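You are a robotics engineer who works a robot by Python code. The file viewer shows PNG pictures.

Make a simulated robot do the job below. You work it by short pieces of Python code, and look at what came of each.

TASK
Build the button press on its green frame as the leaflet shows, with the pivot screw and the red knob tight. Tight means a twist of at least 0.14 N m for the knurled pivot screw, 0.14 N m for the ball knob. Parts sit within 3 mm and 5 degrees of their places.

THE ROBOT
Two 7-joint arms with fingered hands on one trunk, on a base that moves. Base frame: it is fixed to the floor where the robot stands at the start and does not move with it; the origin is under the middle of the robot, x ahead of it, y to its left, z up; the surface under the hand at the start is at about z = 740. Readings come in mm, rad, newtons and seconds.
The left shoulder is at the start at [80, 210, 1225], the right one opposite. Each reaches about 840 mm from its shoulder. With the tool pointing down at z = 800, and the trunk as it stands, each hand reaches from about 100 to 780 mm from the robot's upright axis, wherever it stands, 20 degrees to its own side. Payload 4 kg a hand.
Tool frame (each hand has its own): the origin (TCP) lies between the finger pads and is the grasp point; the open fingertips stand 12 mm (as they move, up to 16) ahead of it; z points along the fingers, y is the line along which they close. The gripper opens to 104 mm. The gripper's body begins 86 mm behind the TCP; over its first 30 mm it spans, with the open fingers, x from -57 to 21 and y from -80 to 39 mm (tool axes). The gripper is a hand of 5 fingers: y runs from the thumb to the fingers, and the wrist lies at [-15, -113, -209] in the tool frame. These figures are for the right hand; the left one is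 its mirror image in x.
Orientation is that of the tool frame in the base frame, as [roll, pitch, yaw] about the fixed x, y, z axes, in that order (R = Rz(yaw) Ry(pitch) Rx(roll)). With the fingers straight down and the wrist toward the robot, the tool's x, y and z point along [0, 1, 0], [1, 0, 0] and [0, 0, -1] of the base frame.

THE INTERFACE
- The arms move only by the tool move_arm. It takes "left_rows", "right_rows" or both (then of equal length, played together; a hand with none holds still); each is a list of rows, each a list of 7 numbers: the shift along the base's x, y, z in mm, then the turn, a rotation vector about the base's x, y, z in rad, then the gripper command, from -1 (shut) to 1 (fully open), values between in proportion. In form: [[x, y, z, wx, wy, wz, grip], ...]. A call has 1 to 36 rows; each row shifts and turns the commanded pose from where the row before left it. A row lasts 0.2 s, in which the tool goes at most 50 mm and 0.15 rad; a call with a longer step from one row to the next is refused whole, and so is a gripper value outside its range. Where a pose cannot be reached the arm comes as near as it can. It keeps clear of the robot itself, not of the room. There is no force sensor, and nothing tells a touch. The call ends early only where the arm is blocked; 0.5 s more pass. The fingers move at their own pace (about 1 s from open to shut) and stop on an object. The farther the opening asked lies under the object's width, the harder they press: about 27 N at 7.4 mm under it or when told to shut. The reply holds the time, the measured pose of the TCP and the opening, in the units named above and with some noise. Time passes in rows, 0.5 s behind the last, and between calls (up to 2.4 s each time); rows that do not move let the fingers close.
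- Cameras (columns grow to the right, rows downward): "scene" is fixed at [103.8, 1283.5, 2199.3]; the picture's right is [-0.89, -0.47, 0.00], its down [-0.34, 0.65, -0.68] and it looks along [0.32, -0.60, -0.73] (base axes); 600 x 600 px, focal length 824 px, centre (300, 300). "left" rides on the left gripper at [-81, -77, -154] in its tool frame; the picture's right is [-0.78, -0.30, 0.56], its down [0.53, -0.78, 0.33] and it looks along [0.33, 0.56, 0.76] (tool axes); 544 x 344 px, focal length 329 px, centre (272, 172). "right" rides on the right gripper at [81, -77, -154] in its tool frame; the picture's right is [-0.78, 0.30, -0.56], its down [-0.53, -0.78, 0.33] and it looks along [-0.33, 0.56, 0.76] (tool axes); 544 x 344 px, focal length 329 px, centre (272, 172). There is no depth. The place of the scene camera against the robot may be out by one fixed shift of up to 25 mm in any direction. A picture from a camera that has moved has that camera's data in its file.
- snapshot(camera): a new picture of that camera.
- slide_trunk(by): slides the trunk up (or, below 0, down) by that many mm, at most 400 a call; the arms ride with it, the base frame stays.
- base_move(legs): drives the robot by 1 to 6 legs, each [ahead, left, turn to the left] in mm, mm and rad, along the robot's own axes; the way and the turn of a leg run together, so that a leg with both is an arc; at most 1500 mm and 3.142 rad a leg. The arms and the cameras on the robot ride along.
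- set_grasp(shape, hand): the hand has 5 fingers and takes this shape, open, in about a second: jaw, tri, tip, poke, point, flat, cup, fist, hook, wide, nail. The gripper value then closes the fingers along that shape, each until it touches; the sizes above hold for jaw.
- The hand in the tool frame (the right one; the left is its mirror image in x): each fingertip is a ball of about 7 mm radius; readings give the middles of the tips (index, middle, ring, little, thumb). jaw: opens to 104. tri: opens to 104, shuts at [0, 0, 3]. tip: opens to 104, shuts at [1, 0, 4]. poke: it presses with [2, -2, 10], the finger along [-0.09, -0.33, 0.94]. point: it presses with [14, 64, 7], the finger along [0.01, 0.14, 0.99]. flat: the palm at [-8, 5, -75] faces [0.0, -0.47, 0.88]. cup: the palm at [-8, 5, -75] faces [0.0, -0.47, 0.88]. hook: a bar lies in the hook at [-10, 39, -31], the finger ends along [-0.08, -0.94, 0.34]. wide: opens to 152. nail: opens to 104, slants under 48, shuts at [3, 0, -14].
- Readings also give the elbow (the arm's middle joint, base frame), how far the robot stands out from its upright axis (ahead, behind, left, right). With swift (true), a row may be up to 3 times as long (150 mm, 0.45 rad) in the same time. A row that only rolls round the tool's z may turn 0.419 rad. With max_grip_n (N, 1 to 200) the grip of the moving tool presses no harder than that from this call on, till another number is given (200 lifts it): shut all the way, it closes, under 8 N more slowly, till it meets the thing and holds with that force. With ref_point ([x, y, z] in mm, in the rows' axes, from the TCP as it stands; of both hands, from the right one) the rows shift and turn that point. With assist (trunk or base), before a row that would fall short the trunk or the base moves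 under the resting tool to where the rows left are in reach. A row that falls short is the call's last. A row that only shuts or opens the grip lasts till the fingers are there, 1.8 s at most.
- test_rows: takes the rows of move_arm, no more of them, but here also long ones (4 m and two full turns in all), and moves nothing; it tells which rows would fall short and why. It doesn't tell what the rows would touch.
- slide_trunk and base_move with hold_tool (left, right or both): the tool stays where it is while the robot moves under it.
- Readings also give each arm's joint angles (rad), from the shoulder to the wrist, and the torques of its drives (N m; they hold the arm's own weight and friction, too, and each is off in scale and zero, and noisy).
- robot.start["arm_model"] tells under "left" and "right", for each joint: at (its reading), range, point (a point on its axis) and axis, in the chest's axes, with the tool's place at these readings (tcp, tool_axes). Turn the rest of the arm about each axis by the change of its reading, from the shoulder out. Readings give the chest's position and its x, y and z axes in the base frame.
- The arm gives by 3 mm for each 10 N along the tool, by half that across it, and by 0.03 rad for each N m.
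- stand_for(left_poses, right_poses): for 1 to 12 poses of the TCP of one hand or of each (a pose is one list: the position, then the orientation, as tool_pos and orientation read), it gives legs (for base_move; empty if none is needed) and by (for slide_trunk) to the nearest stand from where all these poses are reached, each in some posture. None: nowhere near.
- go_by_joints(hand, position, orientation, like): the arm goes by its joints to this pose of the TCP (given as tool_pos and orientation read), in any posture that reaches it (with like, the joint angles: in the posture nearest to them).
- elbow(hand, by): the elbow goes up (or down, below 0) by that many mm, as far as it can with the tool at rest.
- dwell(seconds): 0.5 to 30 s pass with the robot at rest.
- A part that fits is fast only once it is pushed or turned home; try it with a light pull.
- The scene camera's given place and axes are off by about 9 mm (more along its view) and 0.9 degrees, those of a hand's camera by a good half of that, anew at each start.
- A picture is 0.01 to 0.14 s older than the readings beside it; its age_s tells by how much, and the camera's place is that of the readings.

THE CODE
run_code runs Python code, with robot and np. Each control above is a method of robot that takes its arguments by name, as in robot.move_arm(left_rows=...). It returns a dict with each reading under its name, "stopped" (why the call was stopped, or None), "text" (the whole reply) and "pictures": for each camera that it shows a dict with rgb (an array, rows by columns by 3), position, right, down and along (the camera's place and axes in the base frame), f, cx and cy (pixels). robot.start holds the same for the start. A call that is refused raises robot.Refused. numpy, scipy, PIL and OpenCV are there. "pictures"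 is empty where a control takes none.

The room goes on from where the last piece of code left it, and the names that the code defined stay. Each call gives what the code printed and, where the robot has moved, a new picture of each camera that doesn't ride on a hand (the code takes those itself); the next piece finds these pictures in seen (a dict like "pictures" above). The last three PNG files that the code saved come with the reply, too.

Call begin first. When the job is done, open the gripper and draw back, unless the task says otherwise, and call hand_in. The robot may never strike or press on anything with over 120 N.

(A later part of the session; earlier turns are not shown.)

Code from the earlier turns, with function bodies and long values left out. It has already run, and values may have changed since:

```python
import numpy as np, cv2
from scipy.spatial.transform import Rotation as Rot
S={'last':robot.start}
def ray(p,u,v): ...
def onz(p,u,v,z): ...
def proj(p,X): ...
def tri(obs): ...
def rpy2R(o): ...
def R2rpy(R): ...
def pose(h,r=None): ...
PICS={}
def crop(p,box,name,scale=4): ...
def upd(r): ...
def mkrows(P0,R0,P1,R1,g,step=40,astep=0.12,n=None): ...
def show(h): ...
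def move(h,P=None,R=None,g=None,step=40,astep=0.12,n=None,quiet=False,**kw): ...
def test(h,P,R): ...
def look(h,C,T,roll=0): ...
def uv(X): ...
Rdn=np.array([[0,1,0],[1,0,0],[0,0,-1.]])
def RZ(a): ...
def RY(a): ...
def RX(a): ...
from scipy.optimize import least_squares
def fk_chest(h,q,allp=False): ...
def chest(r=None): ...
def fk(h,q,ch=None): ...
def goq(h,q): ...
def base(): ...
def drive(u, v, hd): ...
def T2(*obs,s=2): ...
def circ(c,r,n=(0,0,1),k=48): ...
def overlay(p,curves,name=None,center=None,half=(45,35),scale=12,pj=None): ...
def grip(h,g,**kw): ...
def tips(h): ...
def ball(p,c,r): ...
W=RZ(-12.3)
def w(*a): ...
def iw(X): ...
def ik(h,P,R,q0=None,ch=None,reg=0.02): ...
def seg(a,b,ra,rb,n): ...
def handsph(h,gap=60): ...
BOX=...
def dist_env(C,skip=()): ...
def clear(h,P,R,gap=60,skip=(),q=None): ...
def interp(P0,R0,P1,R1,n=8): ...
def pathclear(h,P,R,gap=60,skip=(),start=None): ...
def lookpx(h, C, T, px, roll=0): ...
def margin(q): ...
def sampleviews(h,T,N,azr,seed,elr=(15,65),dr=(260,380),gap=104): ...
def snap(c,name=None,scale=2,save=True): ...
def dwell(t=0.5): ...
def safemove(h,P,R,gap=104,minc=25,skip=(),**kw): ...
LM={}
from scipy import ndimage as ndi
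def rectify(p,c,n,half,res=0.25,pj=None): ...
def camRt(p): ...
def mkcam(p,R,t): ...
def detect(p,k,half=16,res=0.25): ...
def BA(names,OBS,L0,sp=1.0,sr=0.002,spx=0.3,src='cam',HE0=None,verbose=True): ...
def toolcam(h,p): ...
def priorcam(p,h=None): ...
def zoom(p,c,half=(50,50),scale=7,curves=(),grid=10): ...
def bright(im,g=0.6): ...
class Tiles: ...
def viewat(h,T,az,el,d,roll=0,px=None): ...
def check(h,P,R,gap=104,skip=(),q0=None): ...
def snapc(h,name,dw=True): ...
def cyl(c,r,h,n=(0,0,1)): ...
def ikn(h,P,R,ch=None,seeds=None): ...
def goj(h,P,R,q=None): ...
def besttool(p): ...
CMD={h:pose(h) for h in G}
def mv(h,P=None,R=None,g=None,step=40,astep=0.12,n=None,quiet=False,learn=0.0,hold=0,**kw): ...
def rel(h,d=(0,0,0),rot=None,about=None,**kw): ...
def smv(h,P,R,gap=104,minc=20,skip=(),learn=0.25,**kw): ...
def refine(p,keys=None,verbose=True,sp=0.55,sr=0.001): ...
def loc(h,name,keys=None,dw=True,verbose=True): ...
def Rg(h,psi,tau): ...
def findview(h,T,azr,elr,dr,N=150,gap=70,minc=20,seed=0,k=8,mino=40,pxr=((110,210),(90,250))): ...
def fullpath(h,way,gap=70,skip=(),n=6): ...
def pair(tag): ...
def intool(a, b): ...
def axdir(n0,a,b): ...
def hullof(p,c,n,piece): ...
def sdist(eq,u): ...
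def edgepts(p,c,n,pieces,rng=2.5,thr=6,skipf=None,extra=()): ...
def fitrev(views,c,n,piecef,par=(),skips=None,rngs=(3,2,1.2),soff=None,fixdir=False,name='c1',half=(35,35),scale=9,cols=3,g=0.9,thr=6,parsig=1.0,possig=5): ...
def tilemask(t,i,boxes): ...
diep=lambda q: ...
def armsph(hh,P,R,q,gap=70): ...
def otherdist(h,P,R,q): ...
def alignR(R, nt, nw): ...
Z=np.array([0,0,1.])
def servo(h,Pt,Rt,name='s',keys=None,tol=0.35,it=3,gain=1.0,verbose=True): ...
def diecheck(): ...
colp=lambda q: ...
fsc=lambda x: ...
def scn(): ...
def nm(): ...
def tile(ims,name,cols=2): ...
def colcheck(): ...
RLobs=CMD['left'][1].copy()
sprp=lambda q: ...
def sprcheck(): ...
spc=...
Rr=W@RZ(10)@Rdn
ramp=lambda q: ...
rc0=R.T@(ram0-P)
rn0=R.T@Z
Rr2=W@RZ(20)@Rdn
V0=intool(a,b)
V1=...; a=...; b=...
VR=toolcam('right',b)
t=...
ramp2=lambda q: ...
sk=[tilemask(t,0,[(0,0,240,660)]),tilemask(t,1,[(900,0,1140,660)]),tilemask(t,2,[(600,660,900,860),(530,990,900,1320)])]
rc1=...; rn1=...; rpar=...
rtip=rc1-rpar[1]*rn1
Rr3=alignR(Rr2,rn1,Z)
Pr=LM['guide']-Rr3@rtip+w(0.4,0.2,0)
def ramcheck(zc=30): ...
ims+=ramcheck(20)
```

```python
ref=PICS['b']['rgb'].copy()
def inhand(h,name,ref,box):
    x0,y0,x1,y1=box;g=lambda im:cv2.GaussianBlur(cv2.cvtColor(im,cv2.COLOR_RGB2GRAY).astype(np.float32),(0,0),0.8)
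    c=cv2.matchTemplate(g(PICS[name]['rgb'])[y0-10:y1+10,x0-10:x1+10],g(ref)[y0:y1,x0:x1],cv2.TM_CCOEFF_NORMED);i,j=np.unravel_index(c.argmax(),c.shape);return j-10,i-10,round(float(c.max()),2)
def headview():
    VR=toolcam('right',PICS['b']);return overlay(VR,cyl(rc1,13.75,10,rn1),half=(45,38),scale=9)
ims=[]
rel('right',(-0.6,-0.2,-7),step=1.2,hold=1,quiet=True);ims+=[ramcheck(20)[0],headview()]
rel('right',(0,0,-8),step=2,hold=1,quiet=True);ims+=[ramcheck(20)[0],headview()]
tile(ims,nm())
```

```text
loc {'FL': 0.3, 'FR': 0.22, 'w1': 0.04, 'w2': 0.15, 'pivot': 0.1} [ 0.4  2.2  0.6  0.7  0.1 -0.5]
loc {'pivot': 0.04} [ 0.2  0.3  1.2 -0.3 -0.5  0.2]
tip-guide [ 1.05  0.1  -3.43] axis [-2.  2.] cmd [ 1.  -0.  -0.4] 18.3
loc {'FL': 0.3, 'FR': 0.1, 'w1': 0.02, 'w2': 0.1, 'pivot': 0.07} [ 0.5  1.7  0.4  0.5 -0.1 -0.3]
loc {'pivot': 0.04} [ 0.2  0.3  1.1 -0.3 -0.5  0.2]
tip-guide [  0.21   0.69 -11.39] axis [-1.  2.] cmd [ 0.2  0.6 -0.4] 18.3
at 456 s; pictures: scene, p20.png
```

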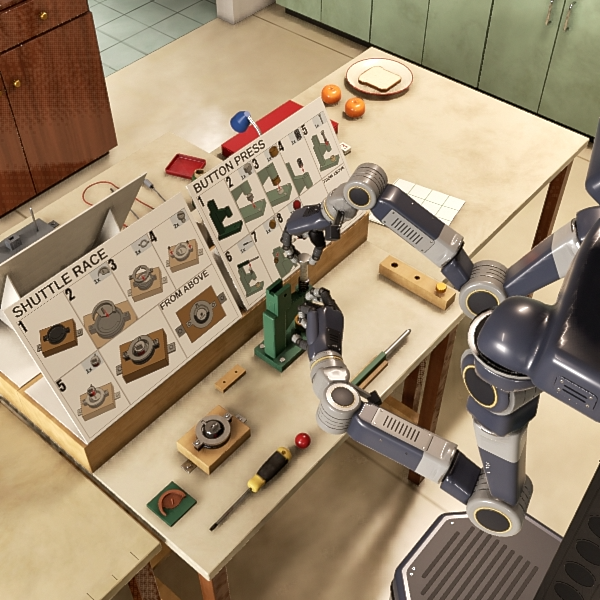

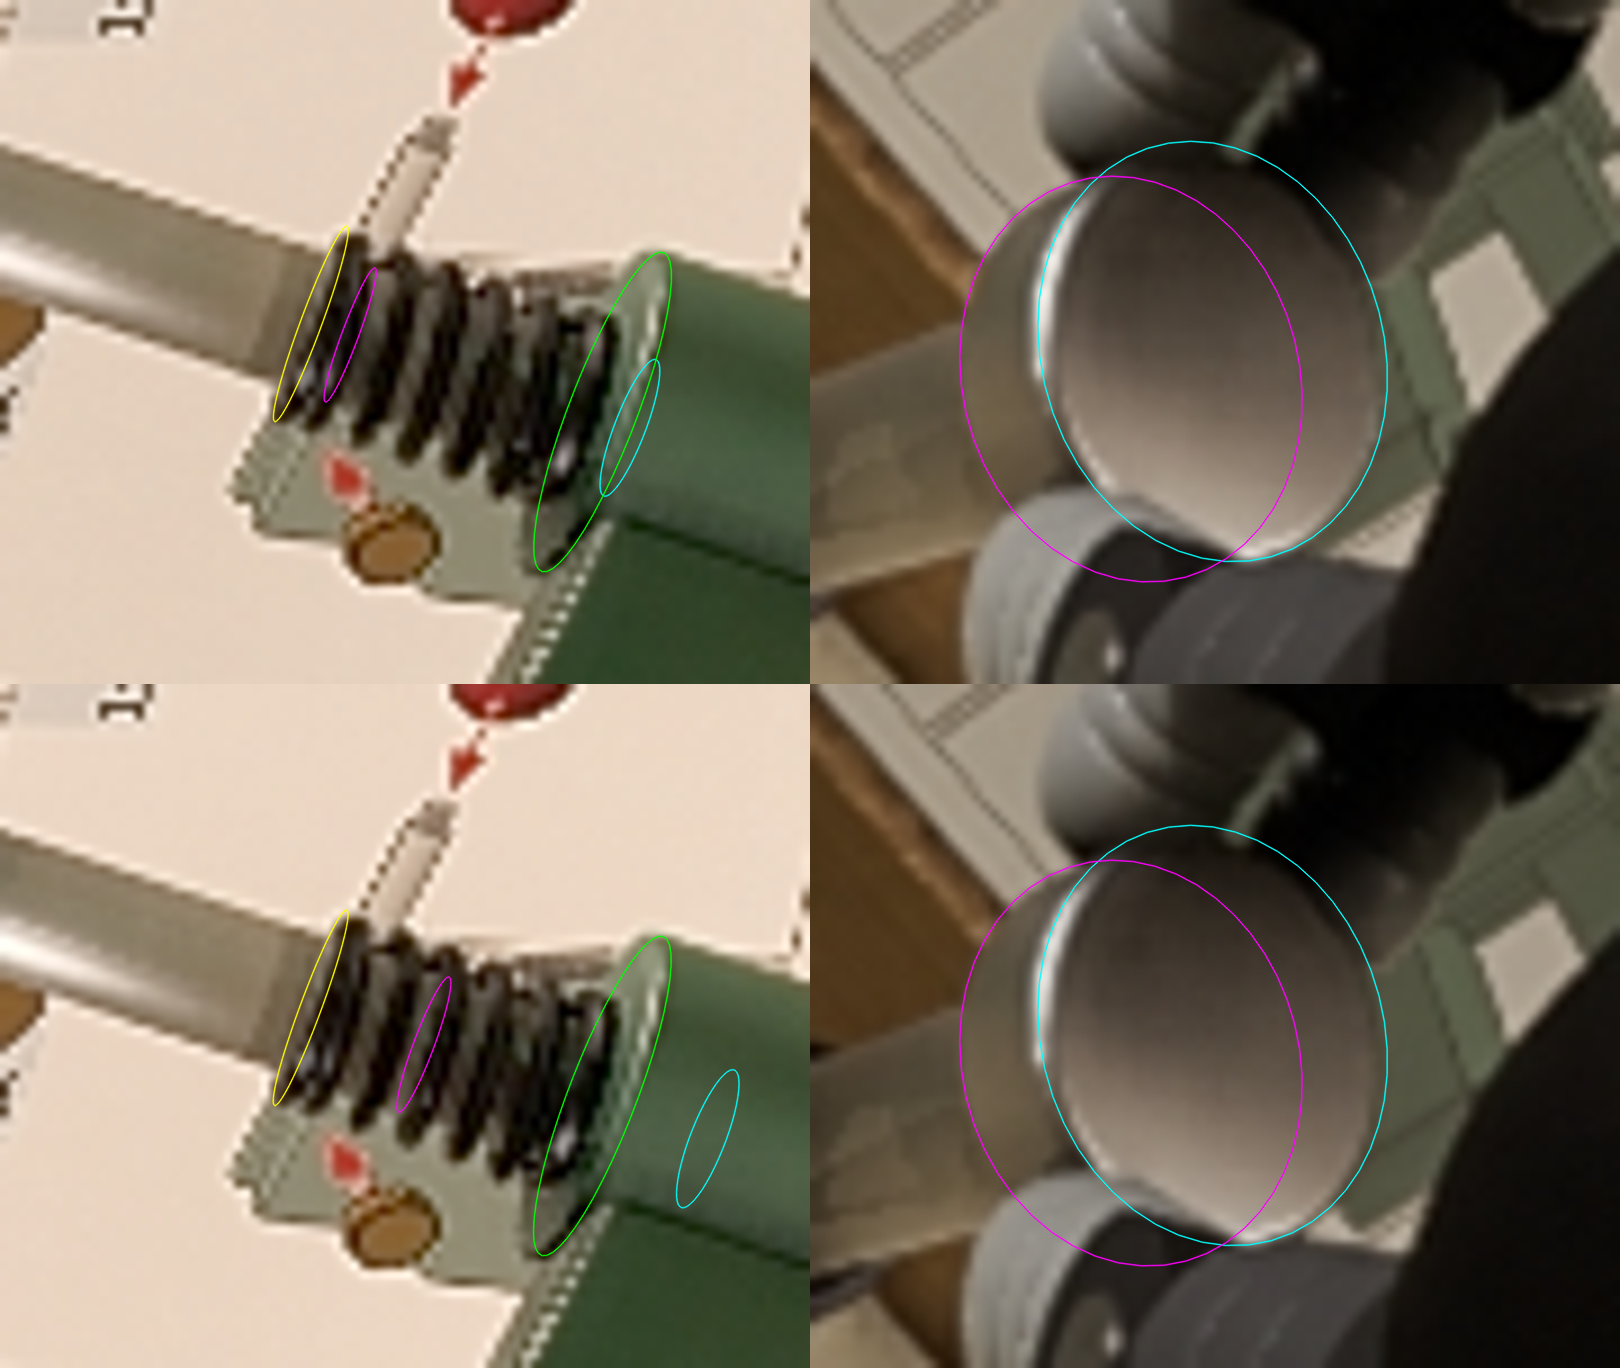

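```python
rel('right',(-0.2,-0.4,-26),step=3,hold=1,quiet=True);ramcheck(20)
rel('right',(0,0,-25.5),step=3,hold=1,quiet=True);ims=[ramcheck(20)[0],headview()]
tile(ims,nm())
```

```text
loc {'FL': 0.35, 'FR': 0.2, 'w1': 0.09, 'w2': 0.1, 'pivot': 0.03} [ 0.2  0.5  1.2  1.  -0.4 -0.9]
loc {'pivot': 0.04} [ 0.2  0.3  1.2 -0.3 -0.6  0.2]
tip-guide [  0.22   0.52 -37.4 ] axis [-2.  2.] cmd [ 0.4  0.8 -0.4] 18.3
loc {'FL': 0.36, 'FR': 0.3, 'w1': 0.06, 'w2': 0.13, 'pivot': 0.04} [ 0.4  1.8  0.8  1.2 -0.2 -0.7]
loc {'pivot': 0.05} [ 0.2  0.3  1.4 -0.4 -0.7  0.2]
tip-guide [  0.24   0.87 -62.92] axis [-2.  3.] cmd [ 0.4  1.2 -0.4] 18.3
at 461 s; pictures: scene, p21.png
```

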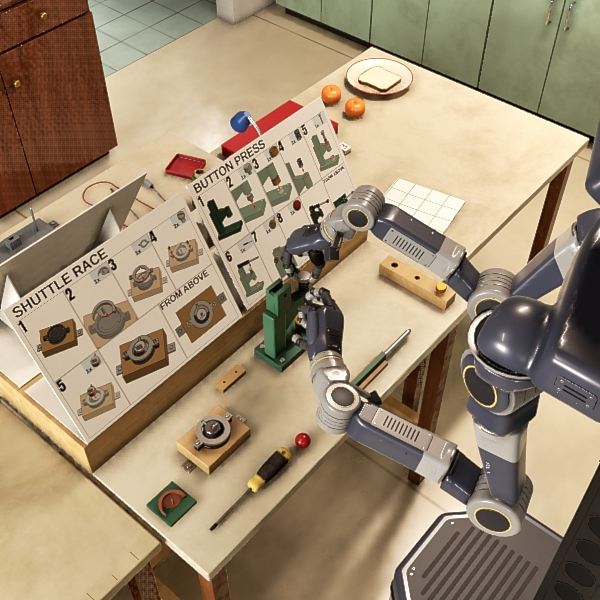

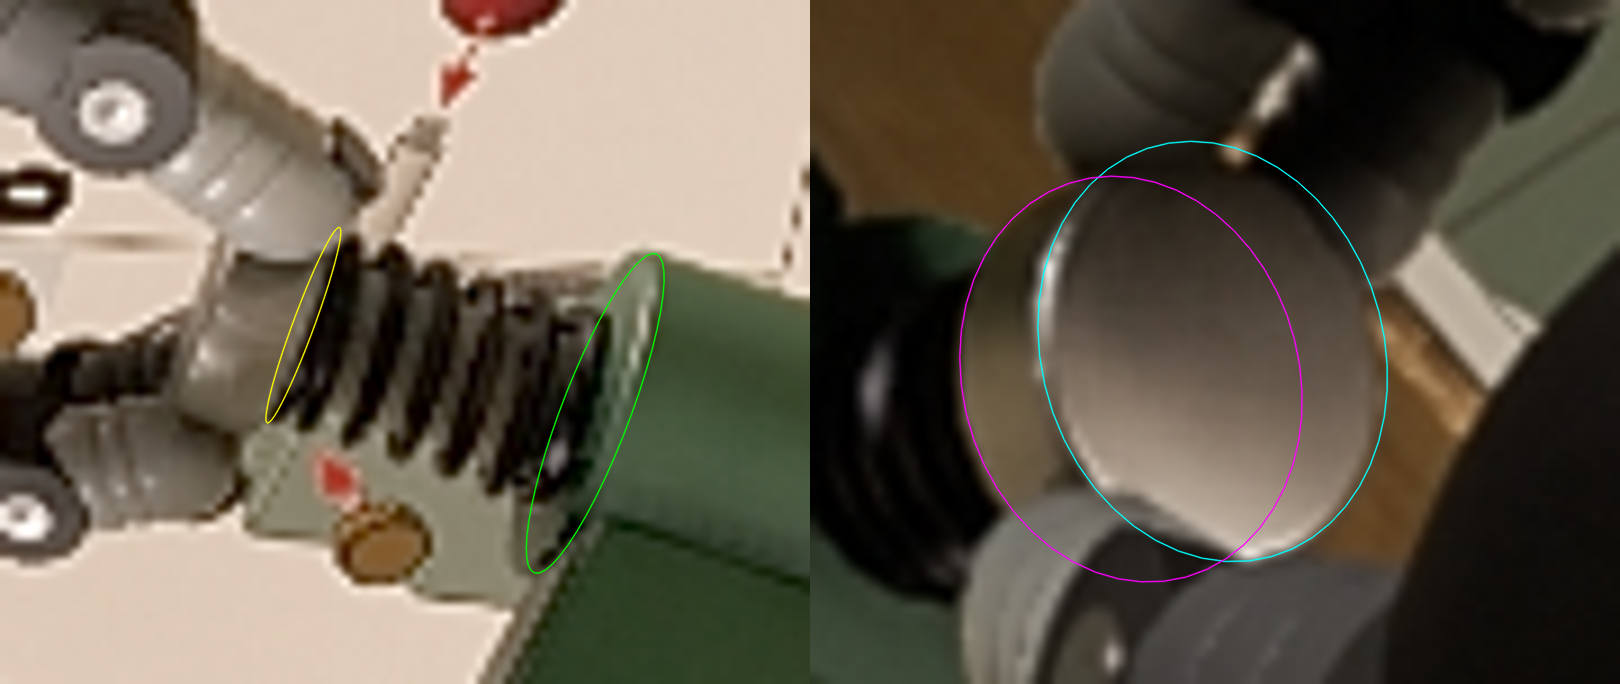

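```python
rel('right',(0,0,-1),hold=1,quiet=True)
for g in [-0.5,-0.15]:grip('right',g)
rel('right',(0,0,45),step=10,hold=1)
BOX['spring']=([601,333,919],[629,361,961])
b=loc('right','b');a=loc('left','a',dw=False)
rel('right',(20,-20,20),step=15,hold=1)
b2=loc('right','b2')
def box3(lo,hi):
    c=np.array([[x,y,z] for x in (lo[0],hi[0]) for y in (lo[1],hi[1]) for z in (lo[2],hi[2])])@W.T
    return c[[0,1,3,2,0,4,5,1,5,7,3,7,6,2,6,4]]
t=Tiles([a,b,b2],w(615,395,955),half=(80,80),scale=5,cols=2,g=0.5,curves=cyl(LM['guide']+[0,0,40.5],13.75,10),name=nm())
```

```text
right [ 611.4  349.8 1003.7] err [-1.5  2.  -1.7] [-3. -3. -2.] gap 43.7 q [-0.52  0.85  0.23  1.23 -0.17 -1.4  -0.07]
loc {'FL': 0.42, 'FR': 0.19, 'w1': 0.14, 'w2': 0.06, 'pivot': 0.05} [ 0.8 -0.3  1.7  0.5 -0.5 -0.9]
loc {'pivot': 0.04} [ 0.2  0.3  1.2 -0.3 -0.6  0.2]
right [ 632.9  327.4 1025.5] err [-0.  -0.4  0.1] [-1. -0. -2.] gap 43.7 q [-0.47  0.92  0.24  1.17 -0.15 -1.42 -0.12]
loc {'FL': 0.34, 'FR': 0.29, 'w2': 0.19} [-0.2  1.2 -0.1  1.   0.  -1. ]
at 468 s; pictures: scene, p22.png
```

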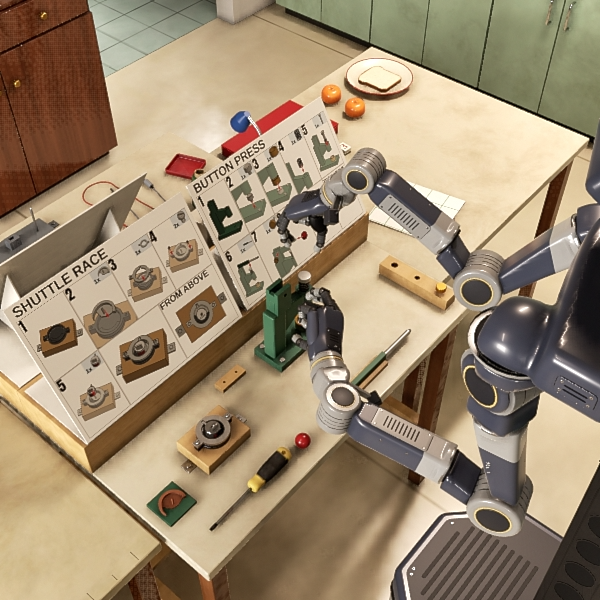

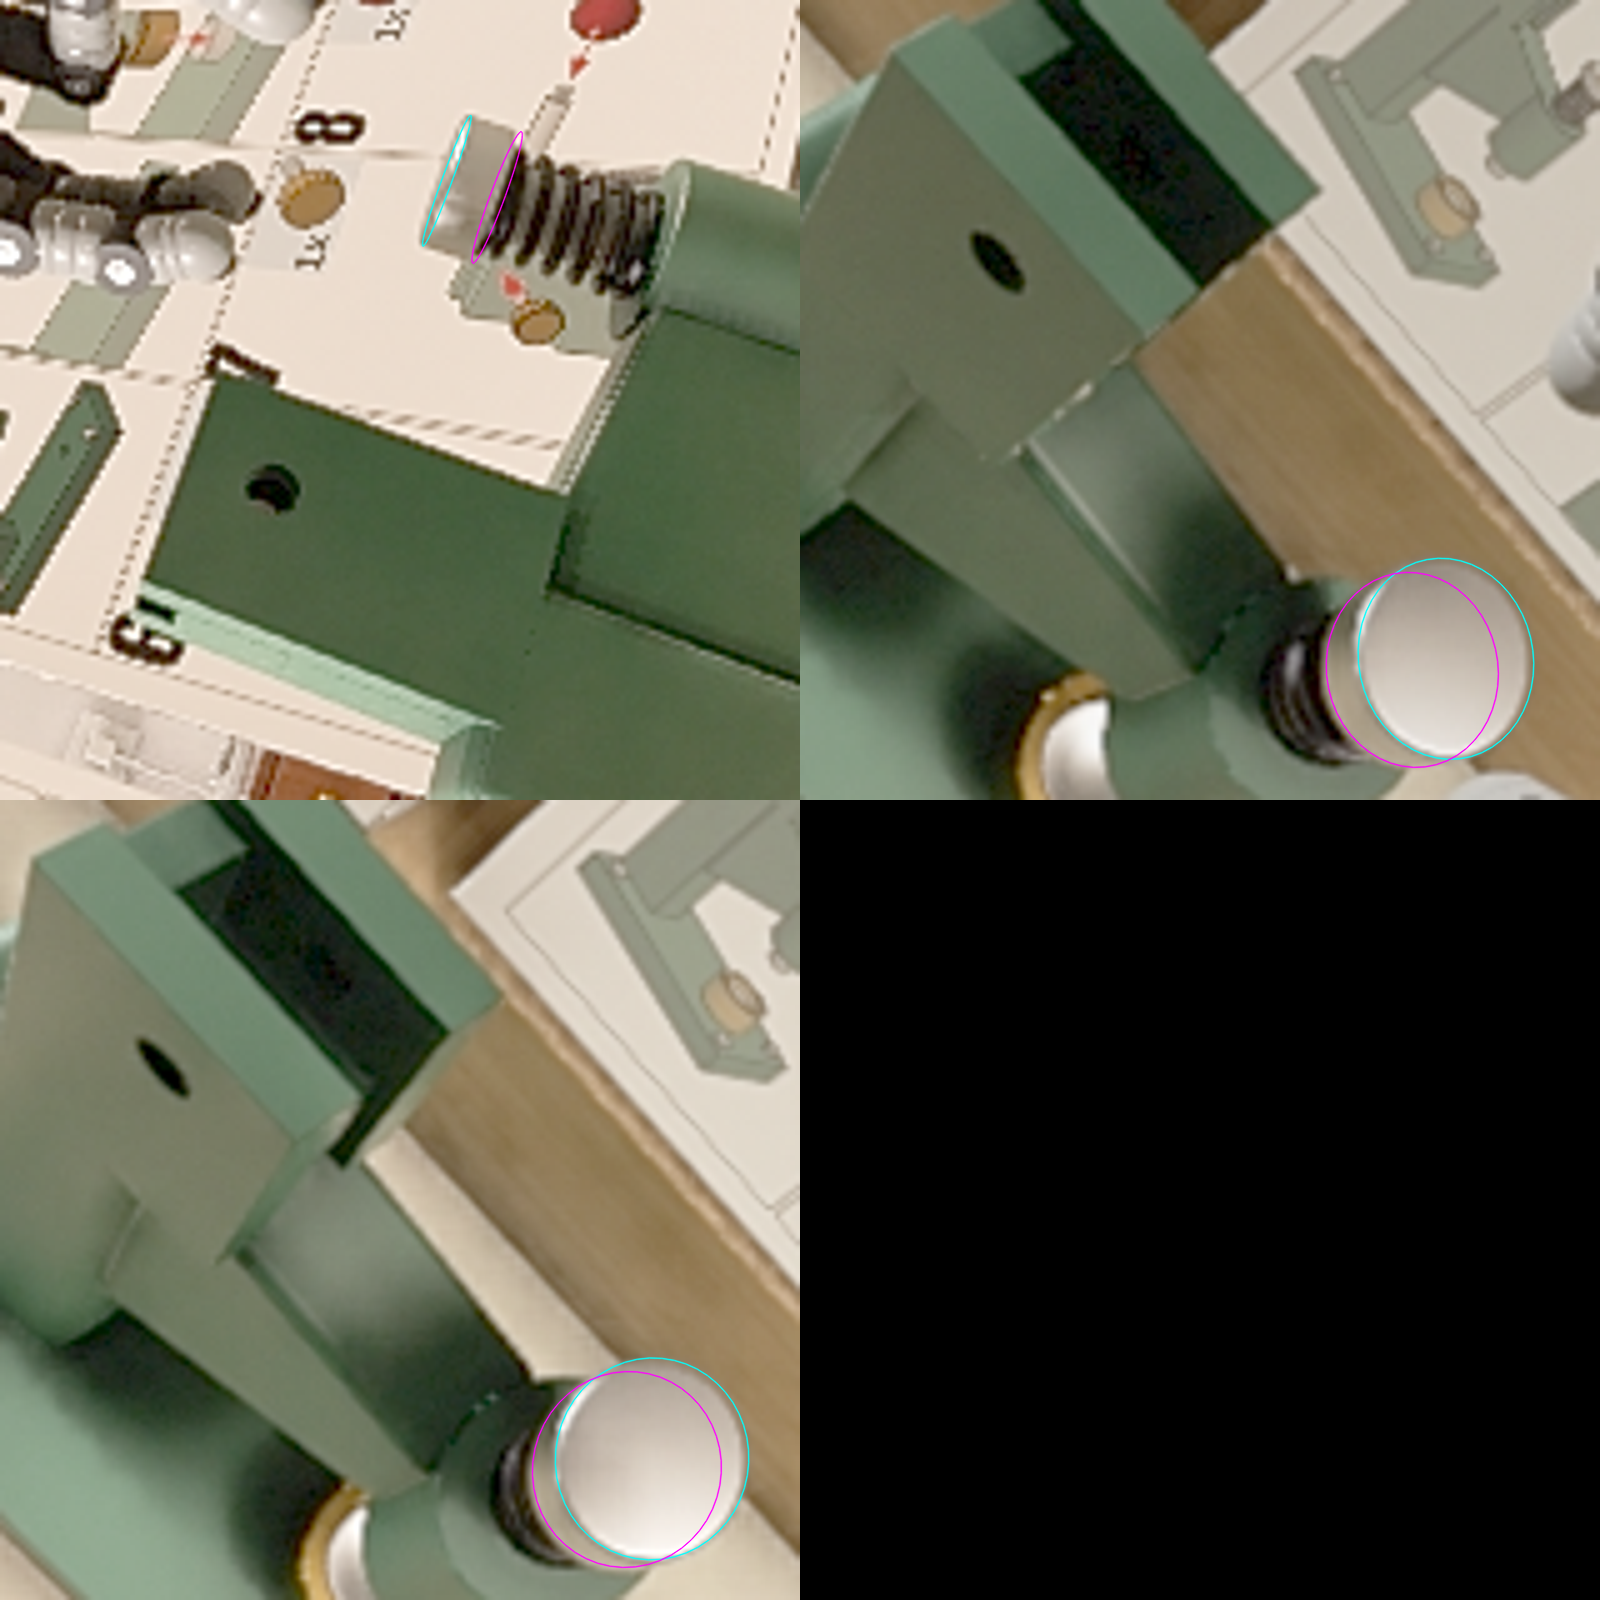

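```python
smv('left',w(503,590,1030),RLobs,gap=70)
Rv=W@Rdn
lev_g=w(430,326,803.5)
smv('right',w(500,290,1000),Rv,gap=44)
grip('right',-0.35)
check('right',lev_g,Rv,gap=34,skip=('clutter','rod','table'))
smv('right',lev_g+[0,0,70],Rv,gap=34)
p0=loc('right','v0')
mv('right',lev_g+[0,0,25],Rv,step=15,hold=1,learn=0.3)
p1=loc('right','v1')
t=Tiles([p0,p1],w(430,350,800),half=(130,110),scale=3,cols=2,g=0.8,curves=[box3([423.8,297.4,783],[435.8,407.3,806.6])],name=nm())
```

```text
left [ 500.8  589.8 1030.5] err [-2.2 -0.2  0.5] [-2. -5. -4.] gap 68.2 q [ 0.01  0.15  0.75  1.7   1.47 -1.46 -2.  ]
right [ 500.7  288.5 1000.7] err [ 0.7 -1.5  0.7] [1. 1. 4.] gap 43.7 q [-0.66  0.52  0.26  1.77 -0.36 -1.65  0.25]
[430. 326. 804.] ik 0.0 0.0 [-0.81  0.1   0.16  1.54 -0.43 -1.14  0.74] mg 0.87 (101.0, 'frame') path (76.6, 'spring') other 181
right [428.8 326.5 875.6] err [-1.2  0.5  2.1] [1. 1. 4.] gap 34.0 q [-0.84  0.15  0.18  1.74 -0.41 -1.36  0.62]
loc {'FR': 0.06} [ 0.3 -0.1  0.4 -0.2 -0.3  0. ]
right [430.4 325.9 828.2] err [ 0.4 -0.1 -0.3] [1. 1. 4.] gap 34.0 q [-0.83  0.11  0.18  1.62 -0.42 -1.22  0.69]
loc {'FR': 0.12} [ 0.5  1.  -0.2  0.4 -0.1  0.5]
at 475 s; pictures: scene, p23.png
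```

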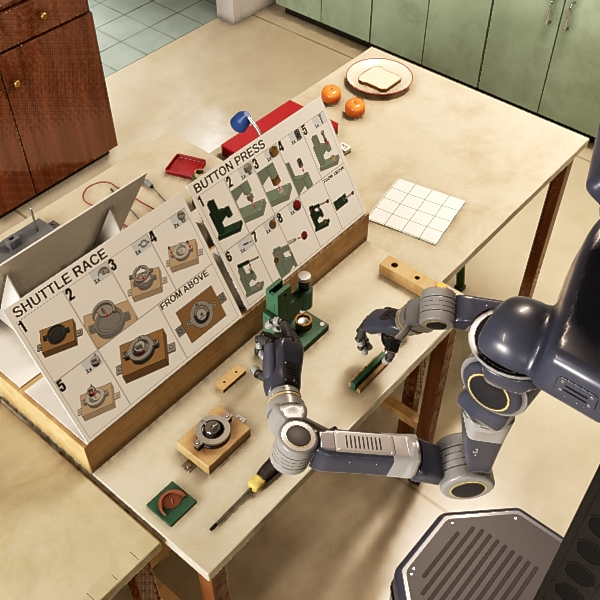

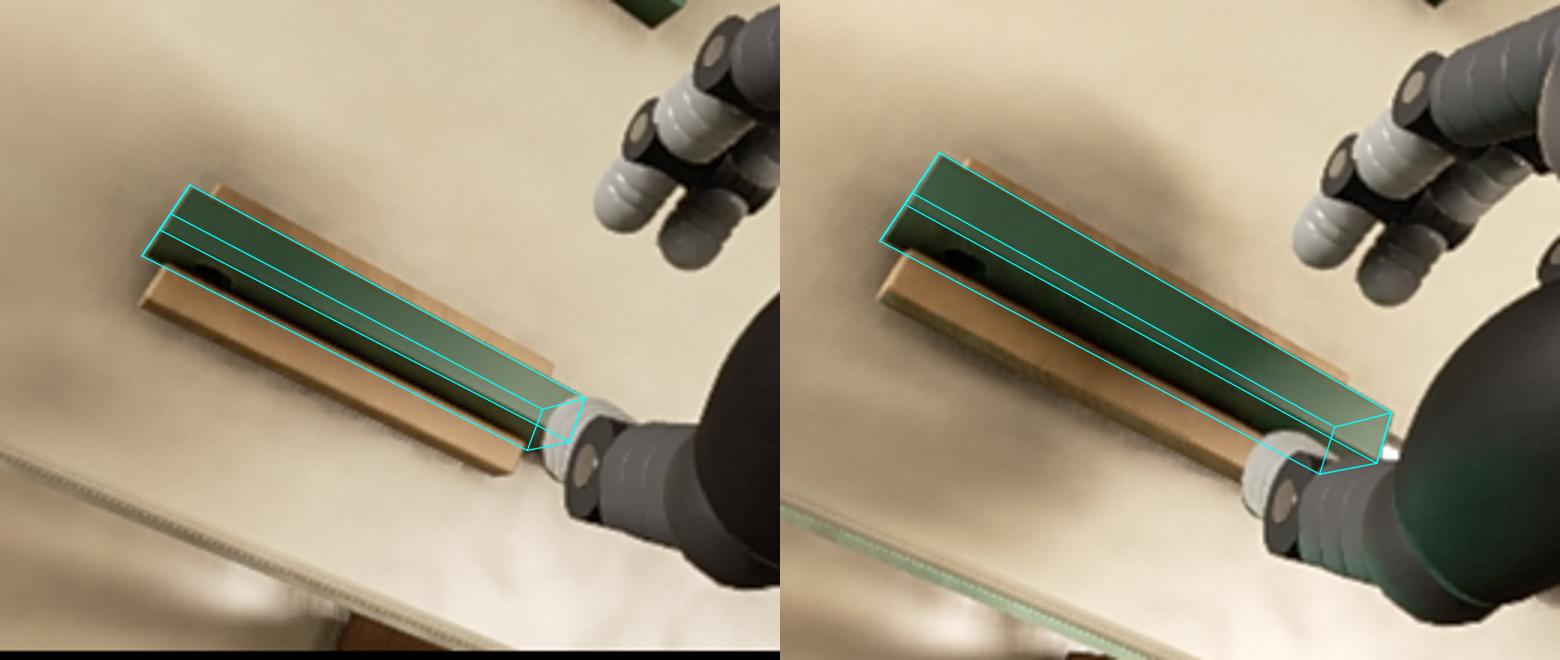

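```python
mv('right',w(429.8,326,804.3),Rv,step=7,hold=1)
grip('right',-1,max_grip_n=20);dwell(0.7)
p=loc('right','a');P,R=besttool(p);print(S['last']['right_finger_gap'],tips('right')[[0,1,4]],iw(P))
LB=box3([423.8,297.4,782.6],[435.8,407.3,806.6])
LBt=(LB-P)@R;levP=R.T@(w(429.8,407.3,794.6)-P);levR=R.T@W   # lever frame: origin at the middle of the pivot end
i1=overlay(p,[LB],half=(130,90),scale=3)
rel('right',(0,0,16),step=3)
rel('right',(0,0,40),step=10,hold=1)
b=loc('right','b');VR=toolcam('right',b);print(S['last']['right_finger_gap'])
tile([i1,overlay(VR,[LBt],half=(130,90),scale=3)],nm())
```

```text
right [429.5 327.8 803.7] err [-0.3  1.8 -0.6] [ 1.  2. -4.] gap 34.0 q [-0.83  0.09  0.17  1.56 -0.44 -1.15  0.74]
loc {'FR': 0.01} [-0.1 -0.1 -0.1 -0.   0.  -0.1]
8.0 [[  8.1  11.    3.4]
 [ -9.8  12.2   2.7]
 [ -0.2 -10.7   2.7]] [429.254 328.074 804.611]
right [429.5 327.  819.8] err [-0.3  1.  -0.5] [ 1.  2. -4.] gap 7.9 q [-0.83  0.1   0.17  1.6  -0.43 -1.2   0.72]
right [429.9 325.8 859. ] err [ 0.1 -0.2 -1.3] [ 1.  2. -4.] gap 8.0 q [-0.82  0.14  0.16  1.7  -0.41 -1.32  0.65]
loc {'FR': 0.13} [ 0.8  0.6  0.4  0.1 -0.5  0.4]
8.3
at 482 s; pictures: scene, p24.png
```

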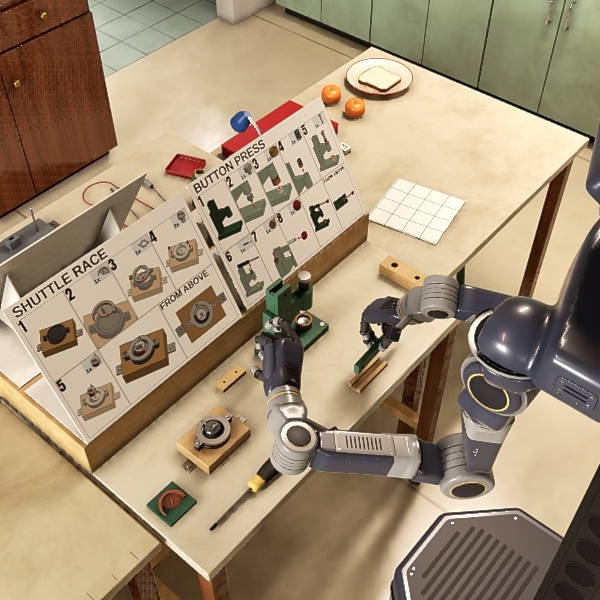

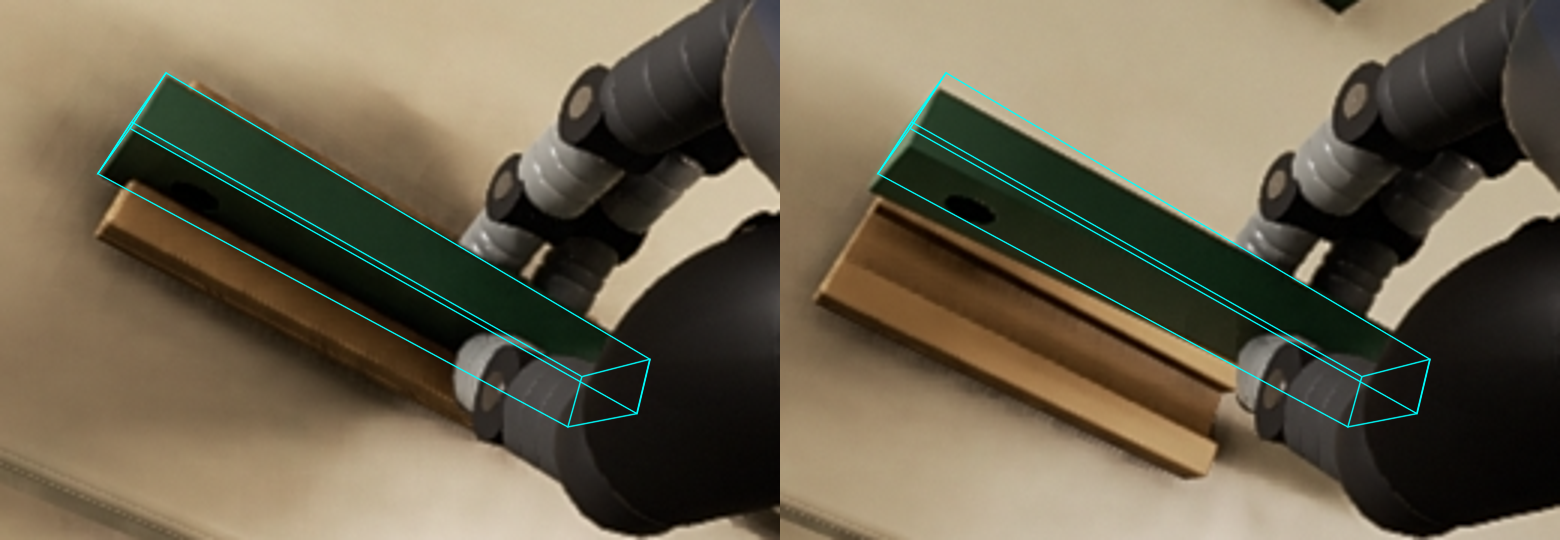

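```python
smv('right',w(450,300,1010),Rv,gap=12,step=20)
smv('right',w(590,330,1020),Rv,gap=12,step=15)
smv('left',w(495,480,1030),RLobs,gap=70)
a,b=pair('v2');V0=intool(a,b);VR=toolcam('right',b)
def cylpts(c,r,n,L):
    return np.r_[circ(c,r,n,36)[:-1],circ(np.array(c)+np.array(n)*L,r,n,36)[:-1]]
def levpcs(q):
    h=q[0]/2
    return [np.array([[x,y,z] for x in (-6,6) for y in (0,-110) for z in (-h,h)],float),cylpts([0,-110,0],7,[0,-1,0],q[1]),cylpts([0,-110-q[1],0],4,[0,-1,0],q[2])]
def levcur(P,R,q=(24,90,8)):
    h=q[0]/2
    return [x@R.T+P for x in [box3([-6,-110,-h],[6,0,h])@W,circ([-6,-14.5,0],4.4,[1,0,0]),circ([0,-110-q[1],0],7,[0,1,0]),circ([0,-110-q[1]-q[2],0],4,[0,1,0])]]
t=Tiles([V0,VR],[levP+levR@[0,-100,0],levP+levR@[0,-55,0]],half=(110,130),scale=4,cols=2,g=0.7,curves=levcur(levP,levR),name=nm())
```

```text
right [ 451.9  300.2 1009.5] err [ 1.9  0.2 -0.5] [ 1.  2. -6.] gap 7.5 q [-0.75  0.45  0.23  1.92 -0.41 -1.76  0.32]
right [ 591.6  332.3 1017.6] err [ 1.6  2.3 -2.4] [ 0.  4. -6.] gap 7.2 q [-0.6   0.82  0.23  1.33 -0.4  -1.52  0.29]
left [ 491.5  475.6 1029.5] err [-3.5 -4.4 -0.5] [0. 0. 7.] gap 68.2 q [-0.24 -0.13  0.51  1.91  1.5  -0.94 -1.97]
at 488 s; pictures: scene, p25.png
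```

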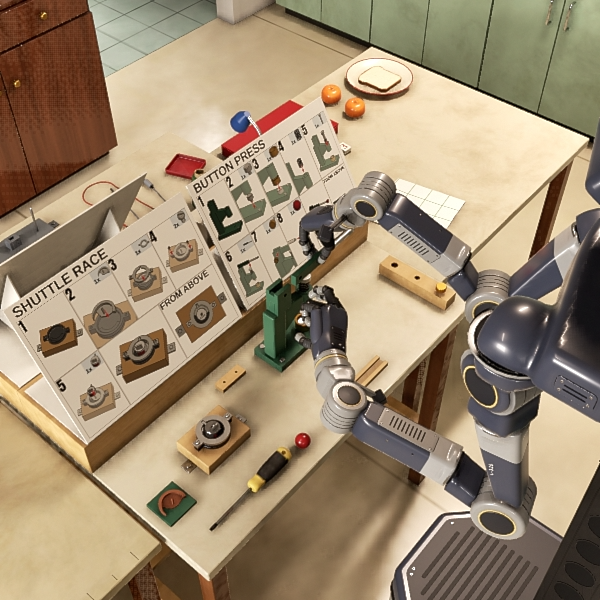

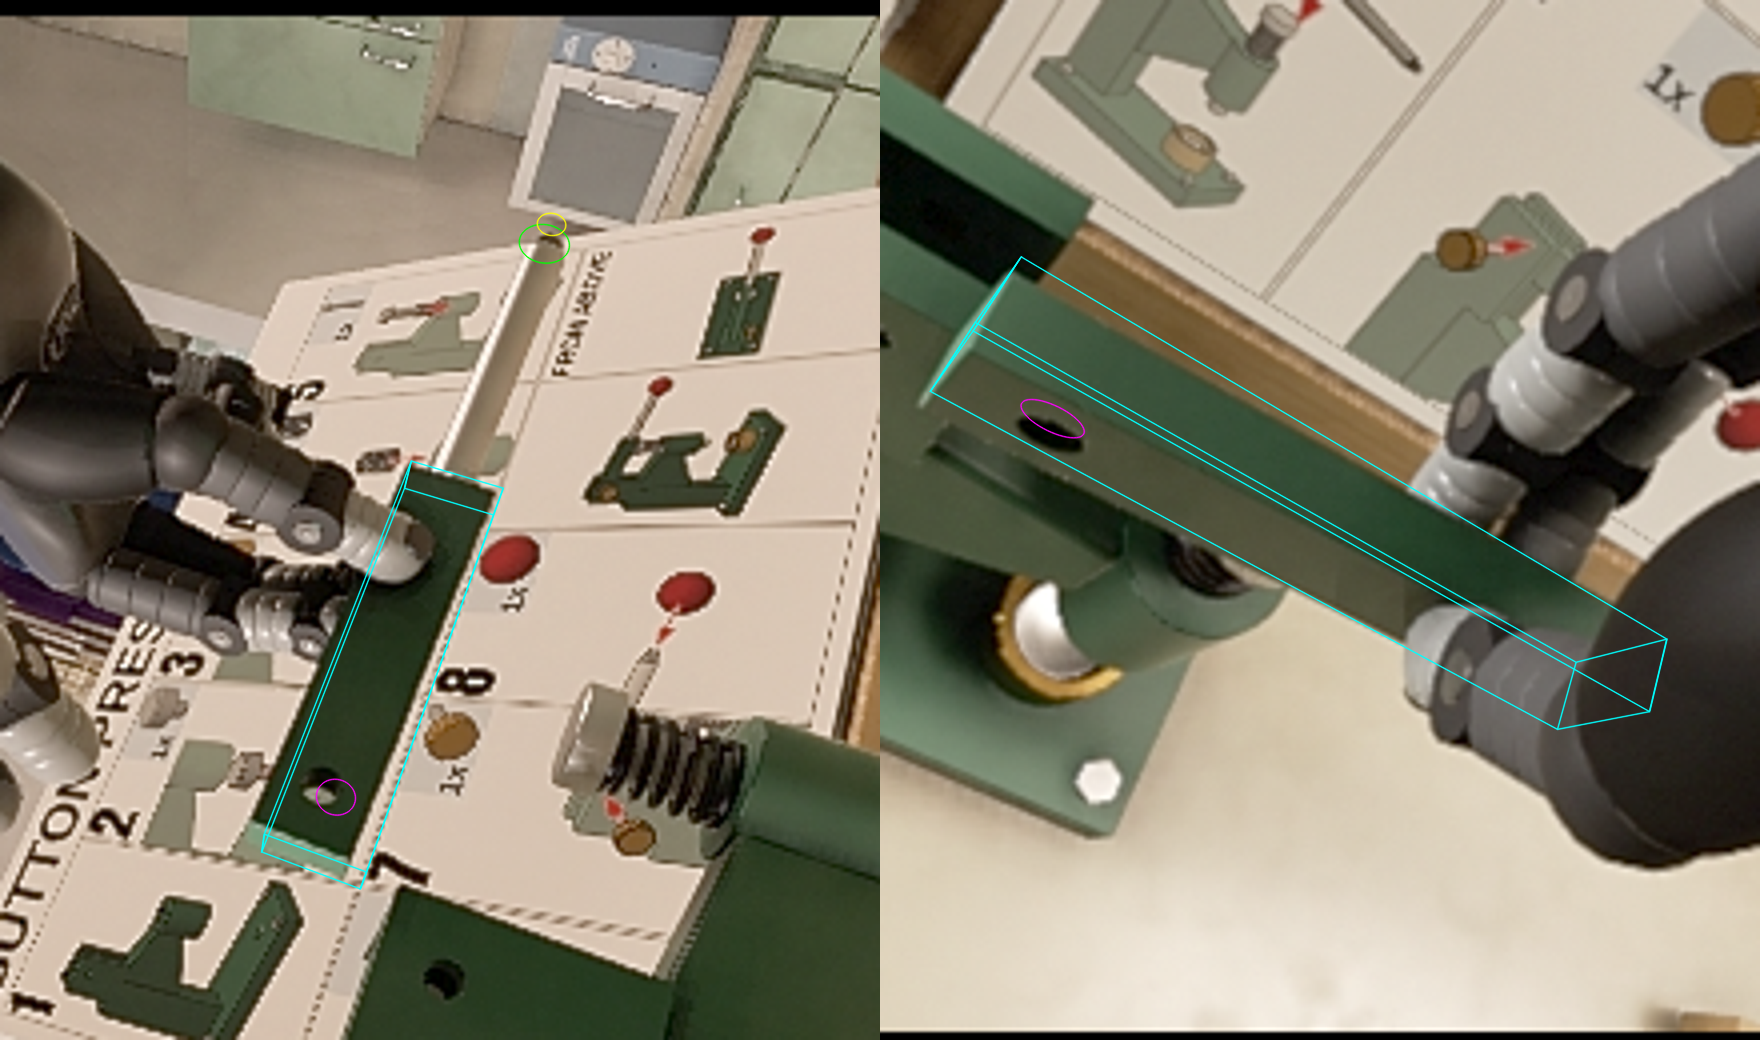

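```python
def findedges(p,C3,rng,thr=5,spacing=1.5):
    im=cv2.GaussianBlur((255*(p['rgb']/255.)**0.7).astype(np.float32),(0,0),0.6);u2=proj(p,C3)
    L=np.r_[0,np.cumsum(np.linalg.norm(np.diff(u2,axis=0),axis=1))];s=np.arange(spacing,L[-1]-spacing/2,spacing);out=[]
    for si in s:
        k=min(np.searchsorted(L,si)-1,len(C3)-2);a=(si-L[k])/(L[k+1]-L[k]);u=u2[k]*(1-a)+u2[k+1]*a;d=(u2[k+1]-u2[k])/(L[k+1]-L[k]);nn=np.array([-d[1],d[0]])
        tt=np.arange(-rng-0.5,rng+0.51,0.25);q=u+tt[:,None]*nn-0.5
        if q.min()<1 or q[:,0].max()>542 or q[:,1].max()>342:continue
        pr=np.stack([ndi.map_coordinates(im[...,ch],[q[:,1],q[:,0]],order=1) for ch in range(3)],1)
        g=np.linalg.norm(pr[4:]-pr[:-4],axis=1);i=g.argmax()
        if g[i]<thr or i in (0,len(g)-1):continue
        lo=max(0,i-3);ww=np.maximum(g[lo:i+4]-0.7*g[i],0);out.append((k,u+nn*(tt[2:-2][lo:i+4]@ww/ww.sum())))
    return out
def fitcurves(views,P,R,curvef,par=(),rngs=(3,1.8,1.2),soff=None,name=None,half=(60,60),scale=6,cols=2,centers=None,parsig=0.5,psig=5,rsig=0.1,thr=5,pts=(),g=0.7,verbose=True):
    nv=len(views);soff=np.array(soff or [0.4]*nv,float);off=np.zeros((nv,2));par0=np.array(par,float);par=par0.copy();P00=P.copy();R00=R.copy()
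    def sh(p,o):q=dict(p);q['cx']=p['cx']+o[0];q['cy']=p['cy']+o[1];return q
    def un(x):return P+x[:3],R@Rot.from_rotvec(x[3:6]/60).as_matrix(),x[6:6+len(par)],x[6+len(par):].reshape(nv,2)
    for rg in rngs:
        cs=curvef(par)
        E=[[findedges(sh(p,off[i]),np.array(c)@R.T+P,rg,thr) if rg else [] for c in cs[i]] for i,p in enumerate(views)]
        def f(x):
            Pn,Rn,pp,oo=un(x);cs=curvef(pp);r=[np.zeros(0)]
            for i,p in enumerate(views):
                for c,e in zip(cs[i],E[i]):
                    if not e:continue
                    u2=proj(sh(p,oo[i]),np.array(c)@Rn.T+Pn);k=np.array([a for a,b in e]);u=np.array([b for a,b in e]);d=u2[k+1]-u2[k];d/=np.linalg.norm(d,axis=1)[:,None]
                    r.append(((u-u2[k])*np.c_[-d[:,1],d[:,0]]).sum(1)/0.35)
            r=np.concatenate(r);r=np.sign(r)*np.sqrt(np.log1p(r**2))*0.6
            rp=[(proj(sh(views[i],oo[i]),Rn@X+Pn)-u)/0.6 for i,X,u in pts] if not rg else []
            return np.r_[r,np.ravel(rp),(oo/soff[:,None]).ravel(),(pp-par0)/parsig,(Pn-P00)/psig,Rot.from_matrix(R00.T@Rn).as_rotvec()/rsig]
        x=least_squares(f,np.r_[np.zeros(6),par,off.ravel()],max_nfev=30).x;P,R,par,off=un(x)
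    if name:
        ims=[];cs=curvef(par)
        for i,p in enumerate(views):
            q=sh(p,off[i]);q['rgb']=bright(p['rgb'],g);cen=proj(q,R@np.array(centers[i] if centers else (0,0,0),float)+P)
            im=overlay(q,[np.array(c)@R.T+P for c in cs[i]],center=cen,half=half,scale=scale).copy();o=np.array([int(cen[0]-half[0]),int(cen[1]-half[1])])
            for e in E[i]:
                for k,u in e:cv2.circle(im,tuple(map(int,(u-o)*scale)),1,(255,0,0),-1)
            ims.append(im)
        tile(ims,name,cols)
    if verbose:print('par',par,'off',off.ravel().round(1))
    return P,R,par
def ln(a,b):return np.linspace(np.array(a,float),np.array(b,float),6)
def levL(q):
    h=q[0]/2
    return [ln([-6,-1,h],[-6,-45,h]),ln([-6,-92,h],[-6,-109,h]),ln([-6,-1,-h],[-6,-109,-h]),ln([-6,0,-h],[-6,0,h]),ln([-6,-110,-h],[-6,-110,h]),circ([-6,-q[1],q[2]],q[3],[1,0,0],24)]
def levRr(q):
    h=q[0]/2
    return [ln([6,-1,h],[6,-65,h]),ln([-6,-1,h],[-6,-60,h]),ln([-6,-1,-h],[-6,-65,-h]),ln([-6,0,h],[6,0,h]),ln([-6,0,-h],[-6,0,h]),circ([-6,-q[1],q[2]],q[3],[1,0,0],24)]
pts=[(0,[-6,0,12],(253,821)),(0,[-6,0,-12],(350,860)),(0,[-6,-110,12],(410,464)),(0,[-6,-110,-12],(497,491)),(0,[-6,-14.5,0],(320,786)),(0,[0,-200,0],(546,247)),(1,[6,0,12],(1013,273)),(1,[-6,0,12],(964,340)),(1,[-6,0,-12],(921,407)),(1,[-6,-14.5,0],(1050,433))]
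pts=[(i,np.array(X,float),np.array(t.px(*u)[1:])) for i,X,u in pts]
levP,levR,lpar=fitcurves([V0,VR],levP,levR,lambda q:[levL(q),levRr(q)],(24,14.5,0,4.4),rngs=(0,1.8,1.2),pts=pts,soff=[0.5,0.05],name=nm(),half=(80,70),scale=6,centers=[(0,-55,0),(0,-35,0)])
print(levP,np.degrees(Rot.from_matrix(W.T@Rv@levR).as_rotvec()))
```

```text
par [23.597 14.528  0.425  4.371] off [-0.8  0.2 -0.   0. ]
[78.999 -4.174  6.959] [ 1.473 -0.009  3.208]
at 488 s; pictures: p26.png
```

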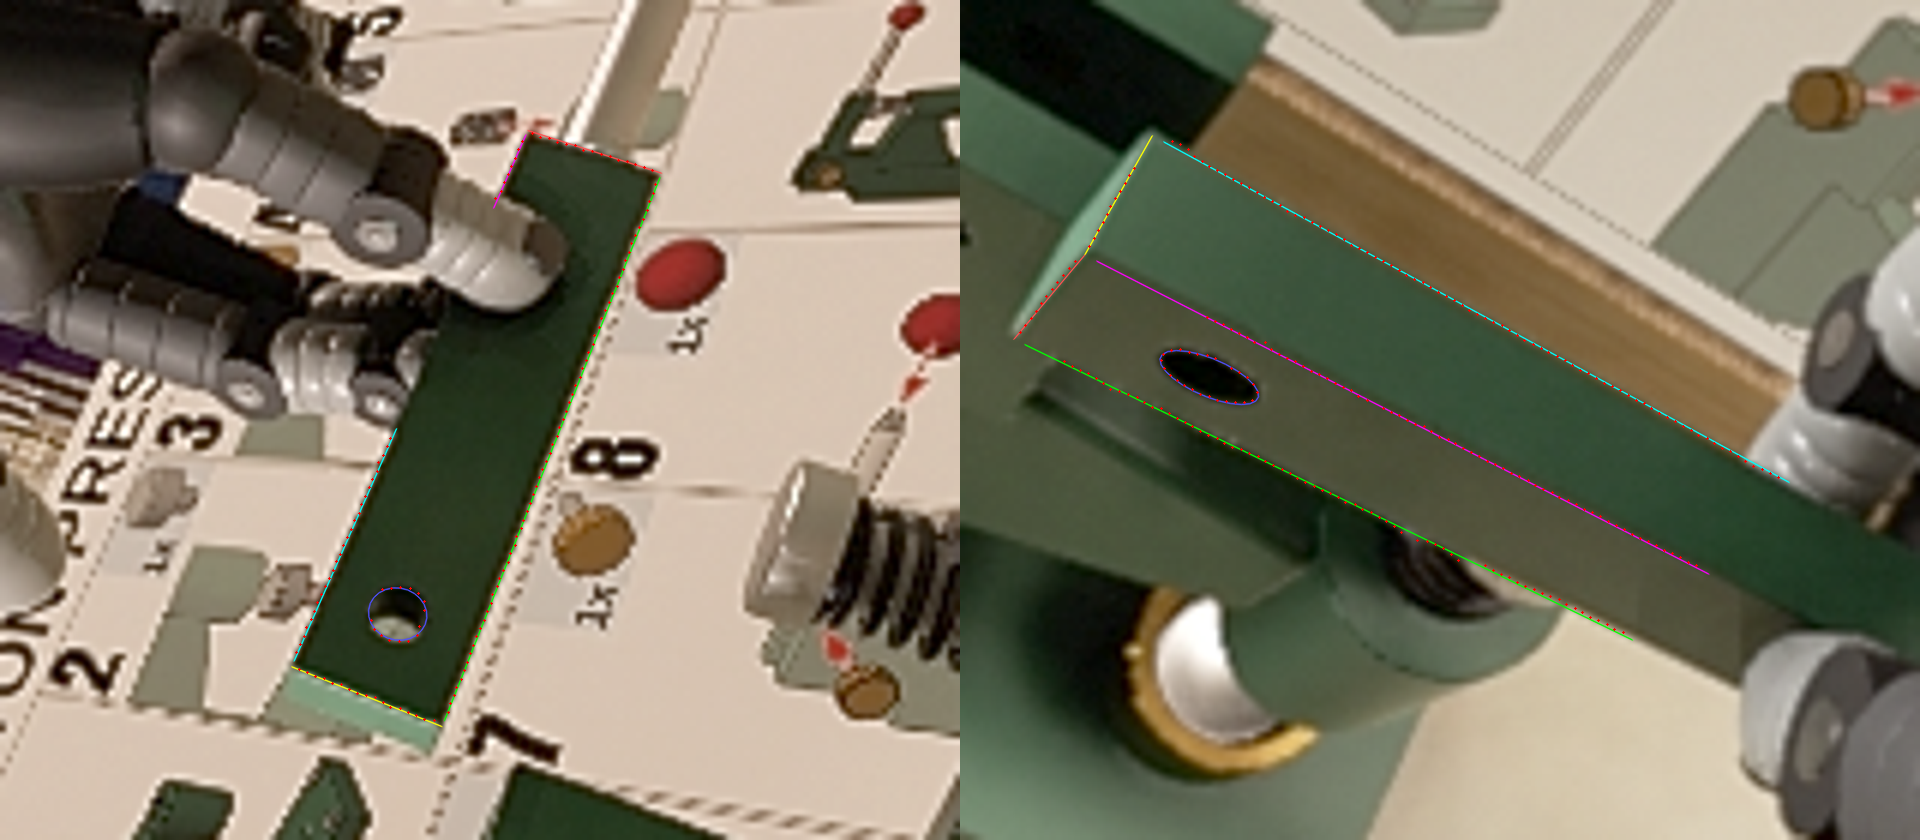

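```python
LW=W@RZ(0.2);Lo=w(614.65,438.8,972.0)
def levtarget(d=(0,0,0)):
    R=LW@levR.T;return Lo+w(d)-R@levP,R
def levcheck(name=None,refit=True):
    global levP,levR
    b=loc('right','b');a=loc('left','a',dw=False);P,R=besttool(b)
    if refit:
        P2,R2,_=fitcurves([intool(a,b),toolcam('right',b)],levP,levR,lambda q:[levL(lpar),levRr(lpar)],(),rngs=(2,1.2),soff=[0.4,0.05],psig=2,rsig=0.02,verbose=False)
        print('in-hand change',(P2-levP).round(2),np.degrees(Rot.from_matrix(levR.T@R2).as_rotvec()).round(2));levP,levR=P2,R2
    Pl=P+R@levP;Rl=R@levR
    print('lever-target',iw(Pl-Lo).round(2),'rot deg',np.degrees(Rot.from_matrix(LW.T@Rl).as_rotvec()).round(2),'cmd',iw(P-CMD['right'][0]).round(1),S['last']['right_finger_gap'])
    cur=levcur(Pl,Rl,(23.6,90,8))[:2]+[box3([598.8,406.4,930],[607.65,447.6,987.8])[[1,2,5,10,7,1]] if 0 else w_poly([(598.8,406.4,987.8),(607.65,406.4,987.8),(607.65,447.6,987.8),(598.8,447.6,987.8),(598.8,406.4,987.8)]),w_poly([(621.6,406.6,987.8),(630,406.6,987.8),(630,447.7,987.8),(621.6,447.7,987.8),(621.6,406.6,987.8)])]
    ims=[overlay(dict(p,rgb=bright(p['rgb'],0.6)),cur,center=proj(p,w(612,415,985)),half=(65,55),scale=7) for p in (a,b)]
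    if name:tile(ims,name)
    return Pl,Rl,ims
def w_poly(l):return np.array(l,float)@W.T
P,R=levtarget((0,-1.5,40));mv('right',P,R,step=8,astep=0.02,hold=2,learn=0.3)
levcheck()
P,R=levtarget((0,-1.5,32));mv('right',P,R,step=4,astep=0.02,hold=2)
Pl,Rl,_=levcheck(nm())
```

```text
right [ 615.5  358.8 1019.6] err [ 0.8  0.4 -1.4] [ 5. -3.  1.] gap 7.5 q [-0.61  0.92  0.2   1.14 -0.47 -1.46  0.4 ]
loc {'FL': 0.1, 'FR': 0.05} [ 0.3  0.9 -0.1  0.7 -0.2 -0. ]
loc {'pivot': 0.03} [-0.  -0.2  0.8 -0.2 -0.4 -0.1]
in-hand change [-0.11  1.25  0.79] [-0.19  3.5  -1.23]
lever-target [ 2.15 -0.5  38.49] rot deg [ 0.08  3.32 -1.14] cmd [ 0.7  1.  -0.7] 7.5
right [ 613.3  360.1 1012.9] err [-1.3  1.6 -0.6] [-3.  4. -1.] gap 7.5 q [-0.62  0.86  0.19  1.2  -0.47 -1.41  0.4 ]
loc {'FL': 0.31, 'FR': 0.23, 'pivot': 0.16} [ 0.8 -0.5  1.2  0.9  0.6 -0.3]
loc {'pivot': 0.03} [-0.1 -0.3  0.9 -0.3 -0.4 -0.2]
in-hand change [ 0.03 -0.09  0.38] [ 0.01  1.7  -0.  ]
lever-target [-1.18 -0.33 32.18] rot deg [-0.09  1.98 -0.06] cmd [-1.1  1.2  0.7] 7.5
at 492 s; pictures: scene, p27.png
```

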